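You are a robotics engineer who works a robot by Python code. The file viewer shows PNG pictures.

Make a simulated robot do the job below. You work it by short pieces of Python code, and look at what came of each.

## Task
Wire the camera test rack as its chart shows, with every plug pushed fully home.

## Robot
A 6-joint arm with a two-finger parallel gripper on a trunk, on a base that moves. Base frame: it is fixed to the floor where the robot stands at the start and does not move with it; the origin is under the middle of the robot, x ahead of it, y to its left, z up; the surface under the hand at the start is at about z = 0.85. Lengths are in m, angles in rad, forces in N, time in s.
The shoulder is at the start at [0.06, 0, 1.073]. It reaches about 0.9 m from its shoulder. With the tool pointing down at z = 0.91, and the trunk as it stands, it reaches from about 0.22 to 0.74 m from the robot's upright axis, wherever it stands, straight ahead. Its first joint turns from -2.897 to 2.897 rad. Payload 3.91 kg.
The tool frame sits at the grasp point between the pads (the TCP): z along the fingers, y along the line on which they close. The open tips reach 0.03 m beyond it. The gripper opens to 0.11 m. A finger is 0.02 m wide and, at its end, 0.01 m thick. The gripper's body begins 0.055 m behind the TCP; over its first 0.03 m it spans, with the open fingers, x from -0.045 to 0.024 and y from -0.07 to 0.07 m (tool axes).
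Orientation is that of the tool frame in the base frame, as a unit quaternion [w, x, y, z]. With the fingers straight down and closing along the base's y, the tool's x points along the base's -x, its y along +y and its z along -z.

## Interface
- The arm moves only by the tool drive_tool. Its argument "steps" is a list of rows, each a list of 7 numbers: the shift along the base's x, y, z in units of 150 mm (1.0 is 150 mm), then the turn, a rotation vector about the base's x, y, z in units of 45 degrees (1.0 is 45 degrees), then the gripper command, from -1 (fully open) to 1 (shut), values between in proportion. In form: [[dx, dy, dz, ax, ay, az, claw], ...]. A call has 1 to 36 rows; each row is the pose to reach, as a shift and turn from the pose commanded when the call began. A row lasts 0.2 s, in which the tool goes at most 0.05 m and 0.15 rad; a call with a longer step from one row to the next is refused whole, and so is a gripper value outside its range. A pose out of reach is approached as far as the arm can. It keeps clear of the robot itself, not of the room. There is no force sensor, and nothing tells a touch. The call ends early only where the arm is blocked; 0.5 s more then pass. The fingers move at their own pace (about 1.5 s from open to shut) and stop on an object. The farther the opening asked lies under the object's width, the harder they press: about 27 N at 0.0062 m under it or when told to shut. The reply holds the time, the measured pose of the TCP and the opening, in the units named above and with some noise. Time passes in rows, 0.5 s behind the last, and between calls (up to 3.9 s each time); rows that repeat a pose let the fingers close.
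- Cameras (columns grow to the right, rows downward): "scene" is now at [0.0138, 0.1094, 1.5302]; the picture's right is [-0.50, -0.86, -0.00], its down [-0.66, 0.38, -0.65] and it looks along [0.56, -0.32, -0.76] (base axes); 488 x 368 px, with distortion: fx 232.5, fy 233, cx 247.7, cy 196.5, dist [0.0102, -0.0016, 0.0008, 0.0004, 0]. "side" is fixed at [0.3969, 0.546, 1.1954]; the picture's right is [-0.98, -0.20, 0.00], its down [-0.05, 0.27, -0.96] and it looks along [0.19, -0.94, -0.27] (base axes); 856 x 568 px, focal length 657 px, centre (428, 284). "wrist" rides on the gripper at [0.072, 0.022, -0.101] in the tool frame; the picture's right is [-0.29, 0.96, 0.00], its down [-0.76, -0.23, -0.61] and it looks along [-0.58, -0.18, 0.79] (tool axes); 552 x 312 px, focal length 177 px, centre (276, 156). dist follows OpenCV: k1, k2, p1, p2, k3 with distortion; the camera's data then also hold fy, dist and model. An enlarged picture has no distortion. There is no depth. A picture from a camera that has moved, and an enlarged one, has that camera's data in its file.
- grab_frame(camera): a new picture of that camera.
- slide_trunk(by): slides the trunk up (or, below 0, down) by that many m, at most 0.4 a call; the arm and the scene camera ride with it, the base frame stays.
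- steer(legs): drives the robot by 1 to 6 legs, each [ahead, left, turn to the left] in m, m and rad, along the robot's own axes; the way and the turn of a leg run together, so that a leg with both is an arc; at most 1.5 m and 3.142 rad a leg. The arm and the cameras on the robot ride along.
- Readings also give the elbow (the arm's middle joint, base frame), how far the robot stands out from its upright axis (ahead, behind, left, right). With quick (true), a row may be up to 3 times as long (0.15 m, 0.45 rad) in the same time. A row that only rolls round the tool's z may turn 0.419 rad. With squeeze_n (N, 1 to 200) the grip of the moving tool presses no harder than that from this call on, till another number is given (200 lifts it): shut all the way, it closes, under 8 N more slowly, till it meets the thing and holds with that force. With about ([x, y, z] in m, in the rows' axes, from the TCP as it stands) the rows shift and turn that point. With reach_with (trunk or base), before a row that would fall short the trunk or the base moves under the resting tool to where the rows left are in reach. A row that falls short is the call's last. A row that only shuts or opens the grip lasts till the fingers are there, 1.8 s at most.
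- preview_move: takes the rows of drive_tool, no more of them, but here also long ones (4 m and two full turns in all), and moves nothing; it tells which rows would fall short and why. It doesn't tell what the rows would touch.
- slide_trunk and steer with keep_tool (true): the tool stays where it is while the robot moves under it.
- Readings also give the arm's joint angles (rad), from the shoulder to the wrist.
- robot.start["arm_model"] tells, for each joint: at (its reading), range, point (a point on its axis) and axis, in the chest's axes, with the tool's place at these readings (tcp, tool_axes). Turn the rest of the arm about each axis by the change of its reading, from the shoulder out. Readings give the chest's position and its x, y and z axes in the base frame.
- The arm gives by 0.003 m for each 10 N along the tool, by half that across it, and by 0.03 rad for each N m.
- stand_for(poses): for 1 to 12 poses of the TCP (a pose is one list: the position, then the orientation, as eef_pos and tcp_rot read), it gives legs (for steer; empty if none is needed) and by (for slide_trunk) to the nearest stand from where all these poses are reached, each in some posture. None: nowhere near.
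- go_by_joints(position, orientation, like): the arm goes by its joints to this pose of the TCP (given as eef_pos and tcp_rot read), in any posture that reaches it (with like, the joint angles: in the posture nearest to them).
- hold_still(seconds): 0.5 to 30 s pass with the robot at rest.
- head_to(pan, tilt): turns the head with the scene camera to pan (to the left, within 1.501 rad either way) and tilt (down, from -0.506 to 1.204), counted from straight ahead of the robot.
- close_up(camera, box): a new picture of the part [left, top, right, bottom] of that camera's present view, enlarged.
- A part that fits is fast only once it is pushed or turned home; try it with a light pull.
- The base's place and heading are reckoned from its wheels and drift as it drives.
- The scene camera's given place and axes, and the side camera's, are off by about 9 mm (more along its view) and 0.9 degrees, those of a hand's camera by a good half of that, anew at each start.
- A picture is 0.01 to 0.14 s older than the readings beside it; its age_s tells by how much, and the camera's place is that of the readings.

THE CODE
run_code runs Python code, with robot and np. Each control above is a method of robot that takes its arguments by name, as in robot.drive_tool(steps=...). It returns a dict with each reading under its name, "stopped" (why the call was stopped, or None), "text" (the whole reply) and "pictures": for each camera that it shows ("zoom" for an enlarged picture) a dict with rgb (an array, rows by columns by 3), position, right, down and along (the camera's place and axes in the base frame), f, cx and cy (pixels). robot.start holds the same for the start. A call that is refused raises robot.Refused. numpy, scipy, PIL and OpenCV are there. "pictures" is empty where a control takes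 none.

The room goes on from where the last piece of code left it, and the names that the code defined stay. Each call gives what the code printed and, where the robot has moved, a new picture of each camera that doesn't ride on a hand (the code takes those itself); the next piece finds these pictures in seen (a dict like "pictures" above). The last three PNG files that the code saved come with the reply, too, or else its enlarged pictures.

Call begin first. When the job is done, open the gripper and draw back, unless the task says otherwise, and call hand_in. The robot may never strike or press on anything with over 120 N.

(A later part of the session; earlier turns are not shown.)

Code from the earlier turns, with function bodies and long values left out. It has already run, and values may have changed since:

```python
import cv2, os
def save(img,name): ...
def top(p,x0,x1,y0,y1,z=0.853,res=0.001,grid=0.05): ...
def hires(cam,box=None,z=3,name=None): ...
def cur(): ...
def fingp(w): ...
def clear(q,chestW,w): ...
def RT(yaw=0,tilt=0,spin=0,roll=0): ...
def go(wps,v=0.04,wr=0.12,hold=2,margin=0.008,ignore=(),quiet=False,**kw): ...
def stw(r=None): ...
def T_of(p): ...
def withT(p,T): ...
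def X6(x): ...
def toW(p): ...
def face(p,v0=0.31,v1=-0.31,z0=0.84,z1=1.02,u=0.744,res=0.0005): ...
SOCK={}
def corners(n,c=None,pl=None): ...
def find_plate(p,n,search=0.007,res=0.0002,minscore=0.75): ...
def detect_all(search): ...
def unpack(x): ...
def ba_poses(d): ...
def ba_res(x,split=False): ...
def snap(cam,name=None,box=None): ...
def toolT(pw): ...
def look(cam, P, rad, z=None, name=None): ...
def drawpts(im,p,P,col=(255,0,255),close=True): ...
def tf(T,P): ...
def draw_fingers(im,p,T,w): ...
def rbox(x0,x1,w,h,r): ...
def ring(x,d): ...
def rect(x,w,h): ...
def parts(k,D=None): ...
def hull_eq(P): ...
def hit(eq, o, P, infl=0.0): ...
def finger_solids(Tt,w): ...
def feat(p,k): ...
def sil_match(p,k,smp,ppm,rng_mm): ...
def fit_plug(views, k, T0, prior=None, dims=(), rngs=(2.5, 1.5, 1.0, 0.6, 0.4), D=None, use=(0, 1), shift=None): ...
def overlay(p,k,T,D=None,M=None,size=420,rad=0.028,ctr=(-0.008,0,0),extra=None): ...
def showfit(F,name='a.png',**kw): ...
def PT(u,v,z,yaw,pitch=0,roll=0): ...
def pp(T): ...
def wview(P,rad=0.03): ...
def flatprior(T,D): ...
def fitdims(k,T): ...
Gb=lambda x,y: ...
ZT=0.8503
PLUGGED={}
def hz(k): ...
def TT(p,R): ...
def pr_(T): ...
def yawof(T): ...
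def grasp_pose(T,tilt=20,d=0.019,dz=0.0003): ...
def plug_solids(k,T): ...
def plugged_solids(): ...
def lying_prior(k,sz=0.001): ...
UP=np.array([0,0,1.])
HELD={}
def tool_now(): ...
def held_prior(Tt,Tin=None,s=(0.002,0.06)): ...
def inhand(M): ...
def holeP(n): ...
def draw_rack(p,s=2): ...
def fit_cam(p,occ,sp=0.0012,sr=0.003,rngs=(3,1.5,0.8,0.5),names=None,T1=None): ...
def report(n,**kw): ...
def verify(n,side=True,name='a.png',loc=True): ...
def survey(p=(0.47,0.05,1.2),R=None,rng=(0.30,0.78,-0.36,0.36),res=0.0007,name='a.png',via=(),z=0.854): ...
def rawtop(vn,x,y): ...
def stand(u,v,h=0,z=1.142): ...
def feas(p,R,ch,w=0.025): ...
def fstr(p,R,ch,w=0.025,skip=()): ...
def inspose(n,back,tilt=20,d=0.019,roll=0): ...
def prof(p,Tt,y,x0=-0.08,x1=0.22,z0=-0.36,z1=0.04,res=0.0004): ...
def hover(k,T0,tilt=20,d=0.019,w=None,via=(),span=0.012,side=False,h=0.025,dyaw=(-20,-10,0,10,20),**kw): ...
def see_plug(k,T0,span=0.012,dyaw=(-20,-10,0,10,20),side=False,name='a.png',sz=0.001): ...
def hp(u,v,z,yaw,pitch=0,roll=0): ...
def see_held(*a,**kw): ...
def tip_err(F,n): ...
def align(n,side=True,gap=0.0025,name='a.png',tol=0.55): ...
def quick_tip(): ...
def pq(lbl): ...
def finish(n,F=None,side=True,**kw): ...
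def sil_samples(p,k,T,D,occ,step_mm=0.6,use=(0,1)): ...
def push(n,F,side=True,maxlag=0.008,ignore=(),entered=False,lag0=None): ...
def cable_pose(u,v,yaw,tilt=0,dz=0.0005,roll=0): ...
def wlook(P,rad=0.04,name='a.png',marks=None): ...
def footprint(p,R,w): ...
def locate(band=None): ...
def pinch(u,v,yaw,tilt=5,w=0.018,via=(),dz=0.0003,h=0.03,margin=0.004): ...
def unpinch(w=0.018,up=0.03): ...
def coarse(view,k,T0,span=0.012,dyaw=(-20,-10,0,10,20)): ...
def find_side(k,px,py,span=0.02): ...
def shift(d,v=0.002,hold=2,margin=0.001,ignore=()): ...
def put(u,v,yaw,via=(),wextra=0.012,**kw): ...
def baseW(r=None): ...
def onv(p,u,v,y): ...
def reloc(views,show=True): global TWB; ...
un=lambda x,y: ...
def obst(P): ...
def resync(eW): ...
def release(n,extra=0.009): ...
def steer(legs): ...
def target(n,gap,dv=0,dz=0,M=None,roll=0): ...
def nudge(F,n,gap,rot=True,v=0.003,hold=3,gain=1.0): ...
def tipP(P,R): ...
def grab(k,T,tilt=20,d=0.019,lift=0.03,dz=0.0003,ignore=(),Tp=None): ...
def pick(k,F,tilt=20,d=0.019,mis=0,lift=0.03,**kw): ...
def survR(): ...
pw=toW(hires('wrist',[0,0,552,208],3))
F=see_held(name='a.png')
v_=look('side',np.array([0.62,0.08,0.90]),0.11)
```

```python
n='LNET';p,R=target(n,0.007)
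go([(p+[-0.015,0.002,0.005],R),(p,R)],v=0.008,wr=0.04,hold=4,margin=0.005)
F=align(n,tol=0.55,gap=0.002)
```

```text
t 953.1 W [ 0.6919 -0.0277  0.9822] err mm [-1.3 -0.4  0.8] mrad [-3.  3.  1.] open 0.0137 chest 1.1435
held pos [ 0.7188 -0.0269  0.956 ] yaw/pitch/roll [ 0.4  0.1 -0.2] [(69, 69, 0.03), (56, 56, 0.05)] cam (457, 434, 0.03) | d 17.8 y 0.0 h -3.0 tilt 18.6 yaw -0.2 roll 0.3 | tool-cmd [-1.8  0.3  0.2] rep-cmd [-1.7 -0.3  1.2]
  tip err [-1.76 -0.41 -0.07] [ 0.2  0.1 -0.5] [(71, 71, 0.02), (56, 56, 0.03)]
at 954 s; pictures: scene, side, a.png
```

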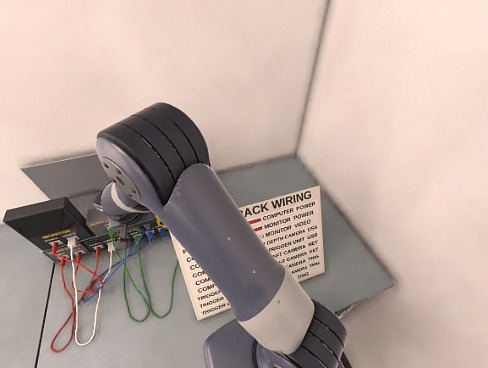

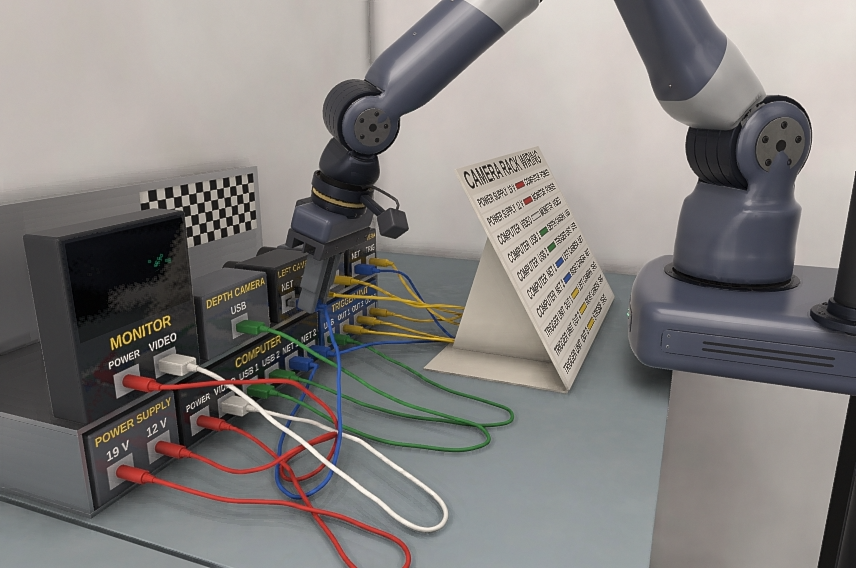

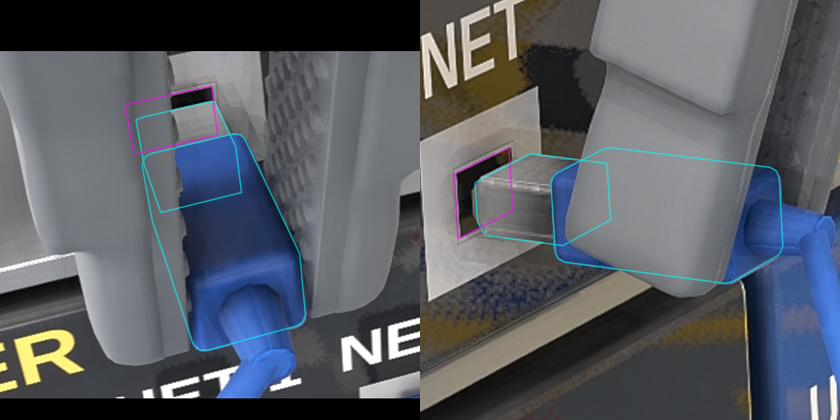

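```python
F=finish(n,F)
print(len(PLUGGED))
```

```text
front-face [-9.8 -0.3 -0.1]  ypr [ 0.2  0.  -0.3] [(71, 71, 0.02), (56, 56, 0.04)] | d 17.6 y 0.0 h -3.1 tilt 18.7 yaw -0.0 roll 0.6 | tool-cmd [-2.7 -0.3 -0.3] open 0.0137
  front-face [-0.3 -0.1  0.1]  ypr [ 0.4 -0.5 -0.3] [(69, 69, 0.03), (55, 55, 0.02)] | d 17.5 y -0.0 h -3.1 tilt 18.4 yaw -0.4 roll 0.5 | tool-cmd [ 0.  -0.2 -0.4] open 0.0137
  gap/lag mm: -9.8/1.3 -5.9/2.3 -4.2/5.1 -0.3/4.5 -0.2/5.9 -0.3/-1.4
LNET front-face mm [-0.2  -0.13  0.05] ypr [ 0.4 -0.2 -0.3] [(113, 108, 0.06), (123, 122, 0.04)] (505, 478, 0.04)
20
at 966 s; pictures: scene, side, a.png
```

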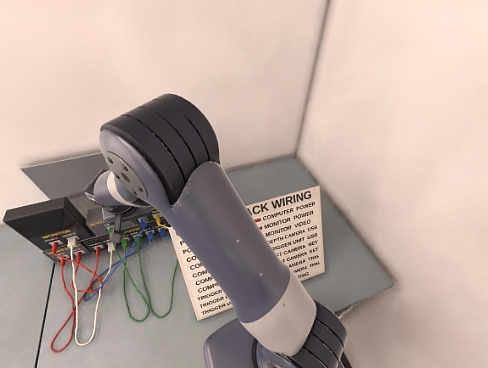

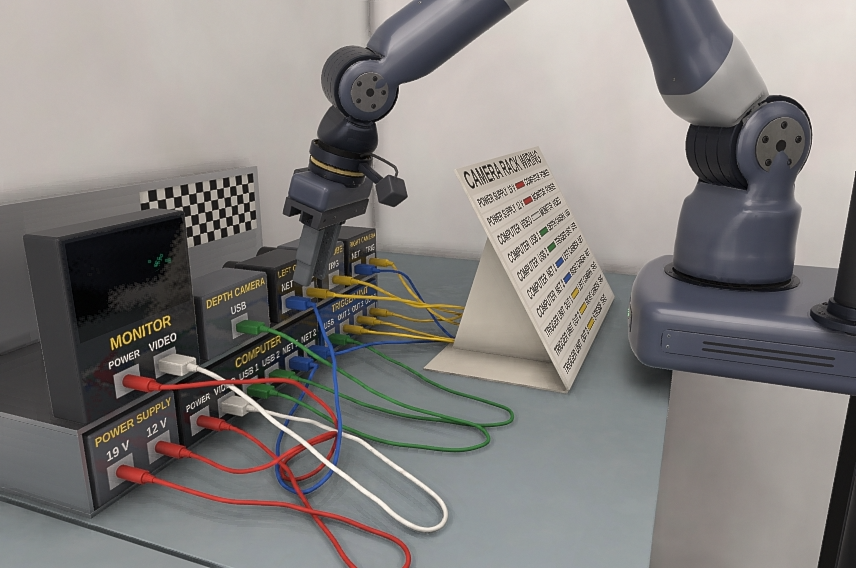

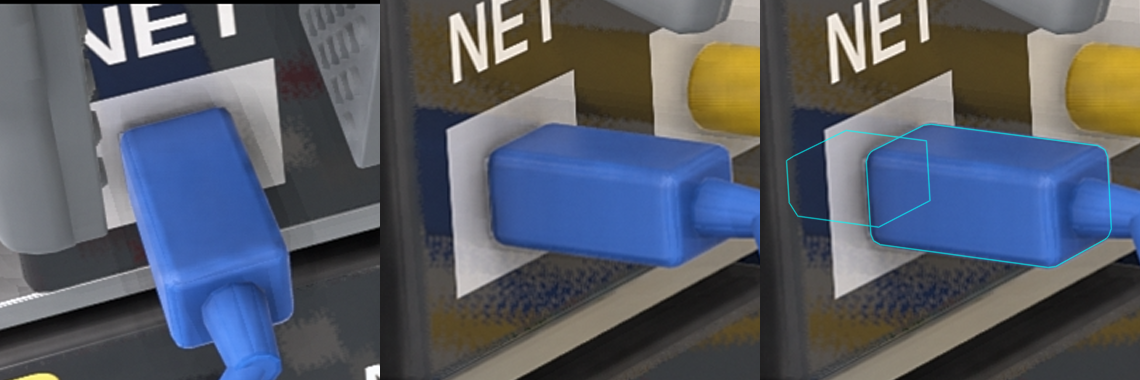

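```python
pc,Rc=cur()
go([(pc+0.03*UP,Rc),((0.68,0.0,1.12),RT(0,8),0.11),((0.62,0.0,1.24),RT(0,0),0.11)],hold=3)
tiles=[]
for n_ in SOCK:
    k_=SOCK[n_]['k'];T_=PT(*SOCK[n_]['c'],0);c_=tf(T_,[-0.012,0,0])
    was=PLUGGED.pop(n_);occ=plugged_solids();PLUGGED[n_]=was
    pv=look('side',c_,0.02)
    pr=lambda X,D,T_=T_: np.r_[(X[1:3,3]-T_[1:3,3])/0.0002,X[1,0]/0.01,X[2,0]/0.01,X[2,1]/0.002]
    Fz=fit_plug([(pv,occ)],k_,T_,pr,use=(0,))
    print(n_,k_,np.round((Fz['T'][:3,3]-T_[:3,3])*1000,2),Fz['info'])
    t=np.ascontiguousarray(overlay(pv,None,T_,size=260,rad=0.026));cv2.putText(t,n_,(4,254),0,0.6,(255,255,255),2);tiles.append(t)
save(np.vstack([np.hstack(tiles[i:i+5]) for i in range(0,20,5)]),'a.png')
save(look('side',np.array([0.48,-0.30,0.99]),0.14)['rgb'],'b.png')
```

```text
t 968.6 W [0.6171 0.0007 1.2397] err mm [-2.9  0.7 -0.3] mrad [-2. -5. -1.] open 0.1094 chest 1.1415
19V dc [0.66 0.02 0.02] [(90, 90, 0.06)]
12V dc [ 0.52  0.02 -0.01] [(84, 83, 0.05)]
CPOW dc [0.39 0.02 0.01] [(88, 86, 0.06)]
CVID vid [-0.13 -0.08  0.15] [(80, 80, 0.07)]
USB1 usb [-0.18  0.02 -0.11] [(98, 98, 0.04)]
USB2 usb [-0.22 -0.03  0.03] [(90, 85, 0.03)]
NET1 net [-0.18 -0.03  0.01] [(124, 122, 0.02)]
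NET2 net [-0.21 -0.07  0.06] [(84, 76, 0.04)]
TUSB usb [-0.03  0.08 -0.28] [(92, 88, 0.08)]
OUT1 trig [ 0.24 -0.02 -0.02] [(77, 69, 0.05)]
OUT2 trig [ 0.4  -0.05  0.08] [(89, 77, 0.07)]
OUT3 trig [ 0.58 -0.04  0.06] [(62, 46, 0.08)]
MPOW dc [ 0.88 -0.01  0.01] [(71, 70, 0.05)]
MVID vid [-0.39 -0.03  0.09] [(116, 116, 0.04)]
DUSB usb [-0.13 -0.02  0.01] [(120, 120, 0.02)]
LNET net [-0.35  0.    0.11] [(116, 112, 0.05)]
LTRIG trig [ 0.51 -0.12  0.34] [(70, 69, 0.03)]
STROBE trig [ 0.32 -0.08  0.19] [(82, 71, 0.07)]
RNET net [-0.22 -0.03  0.04] [(98, 98, 0.06)]
RTRIG trig [ 0.7   0.05 -0.23] [(52, 44, 0.04)]
at 969 s; pictures: scene, side, a.png, b.png
```

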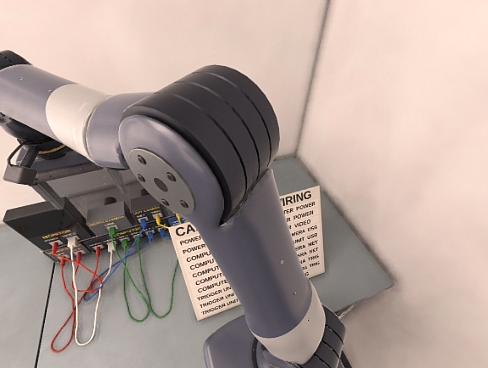

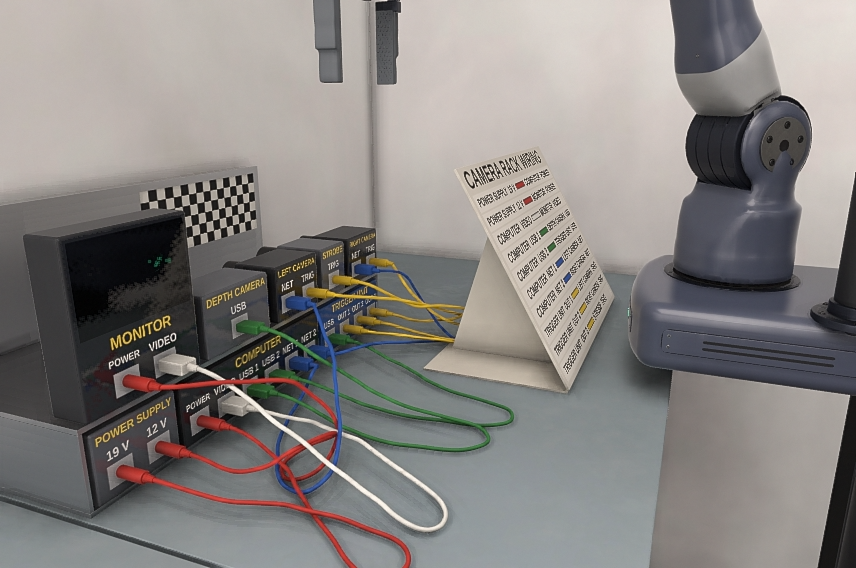

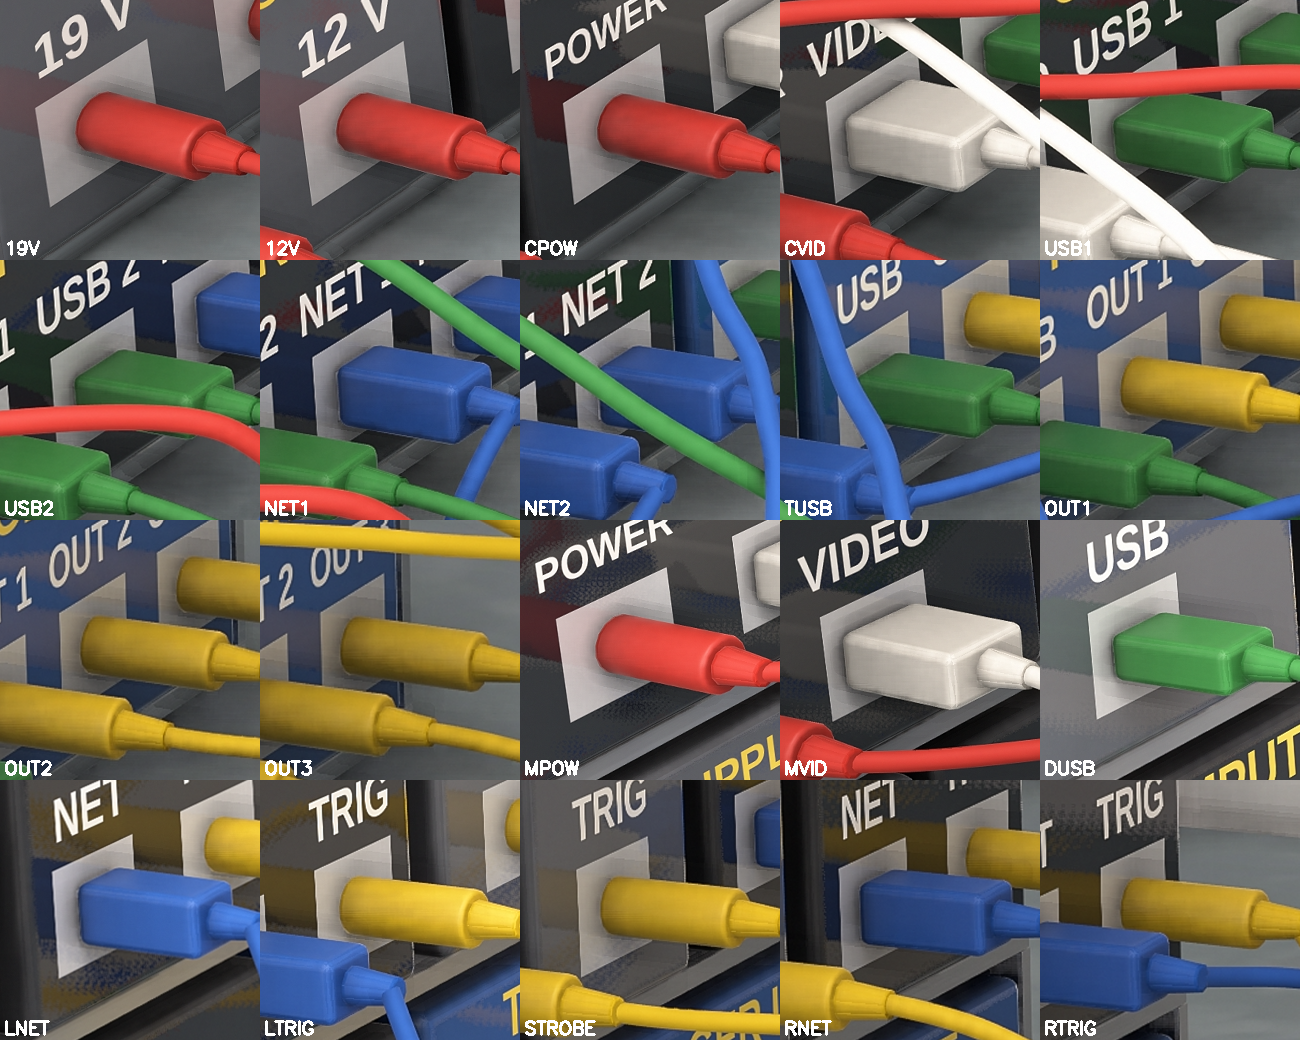

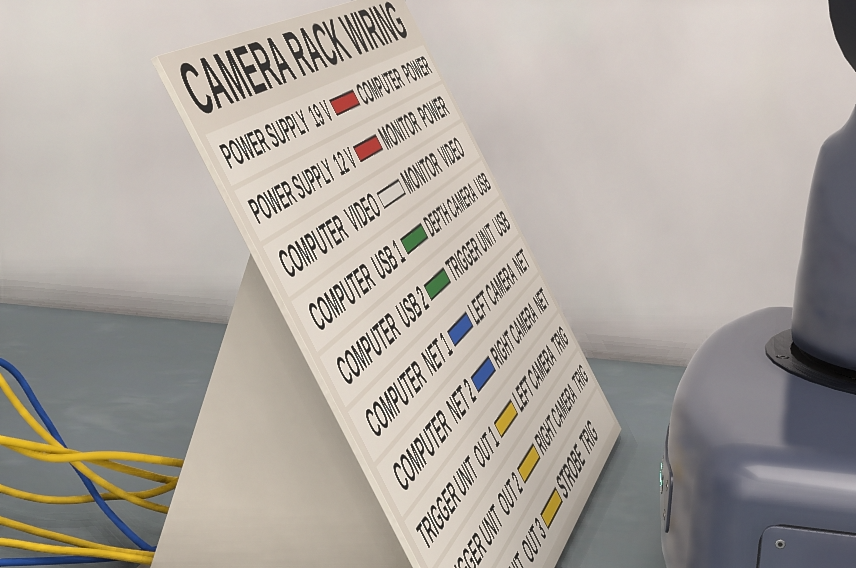

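```python
survey((0.53,0.09,1.22),RT(0,-5),rng=(0.42,0.80,-0.16,0.36),res=0.0005,name='a.png')
go([((0.62,0.0,1.26),RT(0,0)),((0.70,-0.20,1.24),RT(0,-5)),((0.71,-0.33,1.13),RT(0,-28))],hold=3,quiet=True)
pw=toW(hires('wrist',[0,0,552,208],3))
save(top(pw,0.44,0.78,-0.45,-0.03,z=0.865,res=0.0004,grid=0),'b.png')
go([((0.70,-0.25,1.24),RT(0,-5)),((0.60,-0.1,1.30),RT(0,0)),((0.52,0.0,1.32),RT(0,0),0.11)],hold=3)
a0=robot.start['pictures']['side']['rgb'][130:410,410:630];a1=snap('side')['rgb'][130:410,410:630]
print('chart shift px',cv2.phaseCorrelate(np.float32(a0.mean(2)[20:220,70:200]),np.float32(a1.mean(2)[20:220,70:200])))
save(cv2.resize(np.hstack([a0,a1]),None,fx=2,fy=2),'c.png')
```

```text
t 978.7 W [ 0.5177 -0.0015  1.3183] err mm [-2.3 -1.5 -1.7] mrad [-0. -1. -3.] open 0.1094 chest 1.142
chart shift px ((0.4997375918357818, -0.0031175898706408134), 0.9843341594625402)
at 979 s; pictures: scene, side, a.png, b.png, c.png
```

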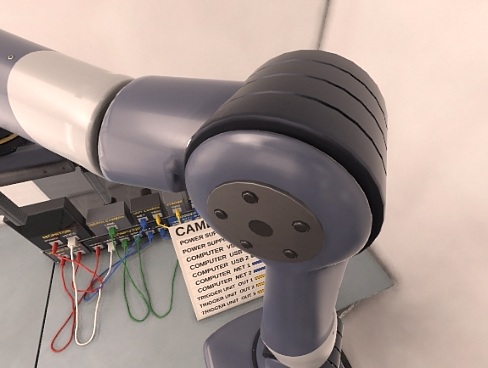

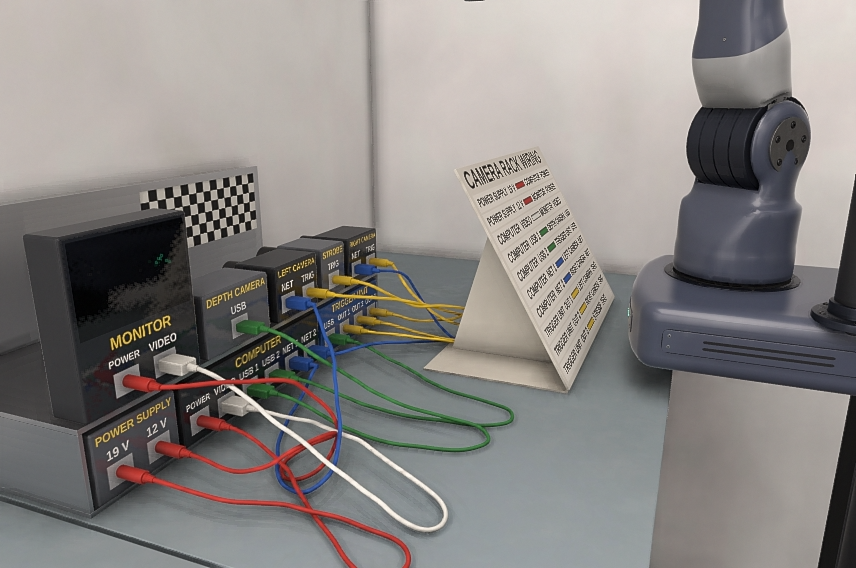

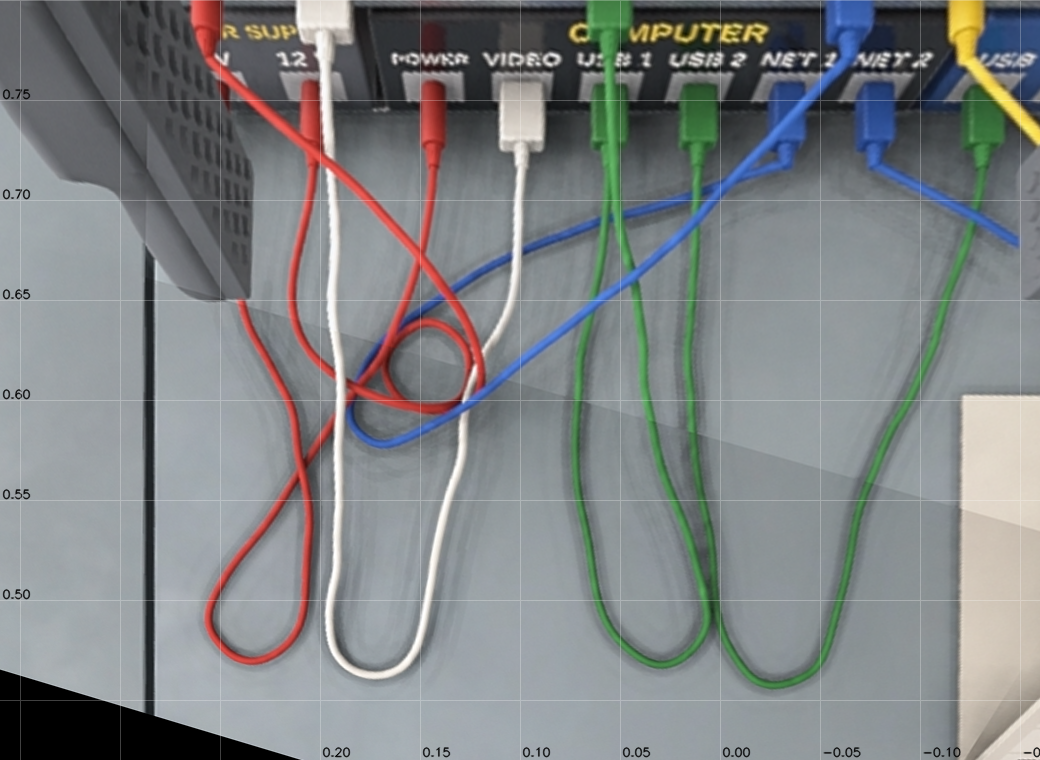

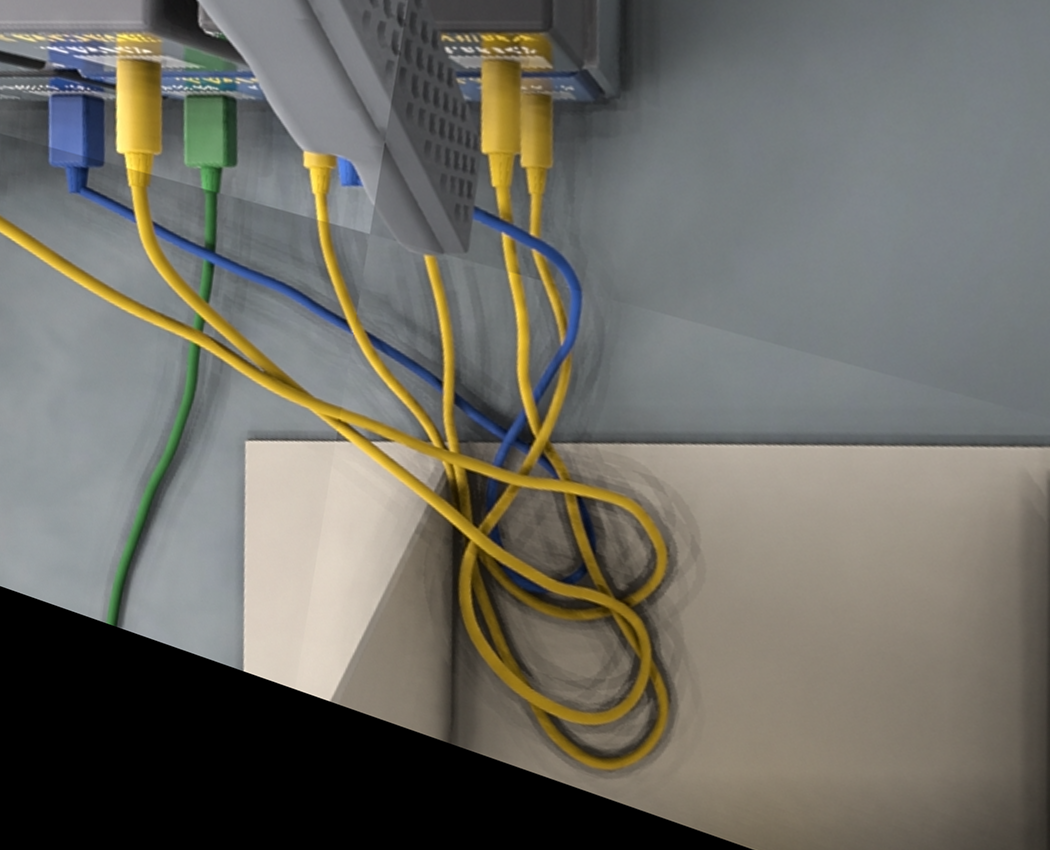

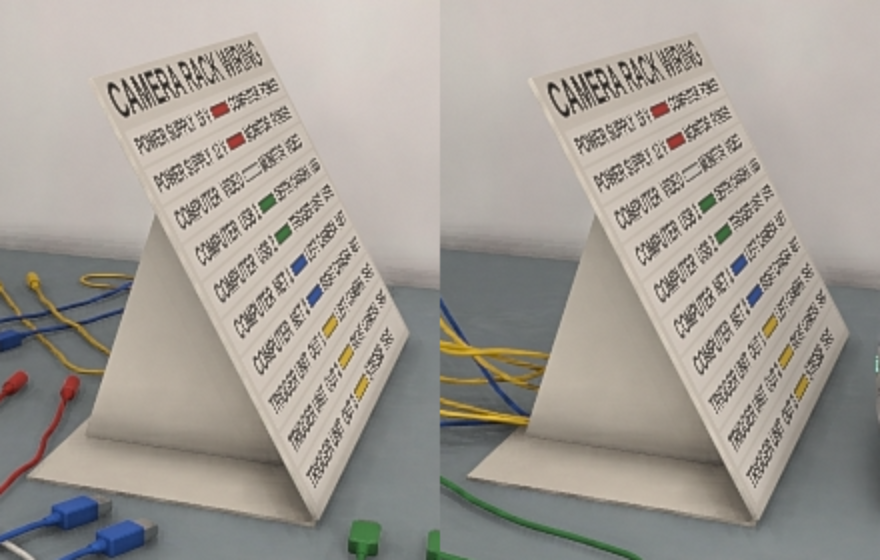

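Request:
hand_in()

```text
Handed in.
```

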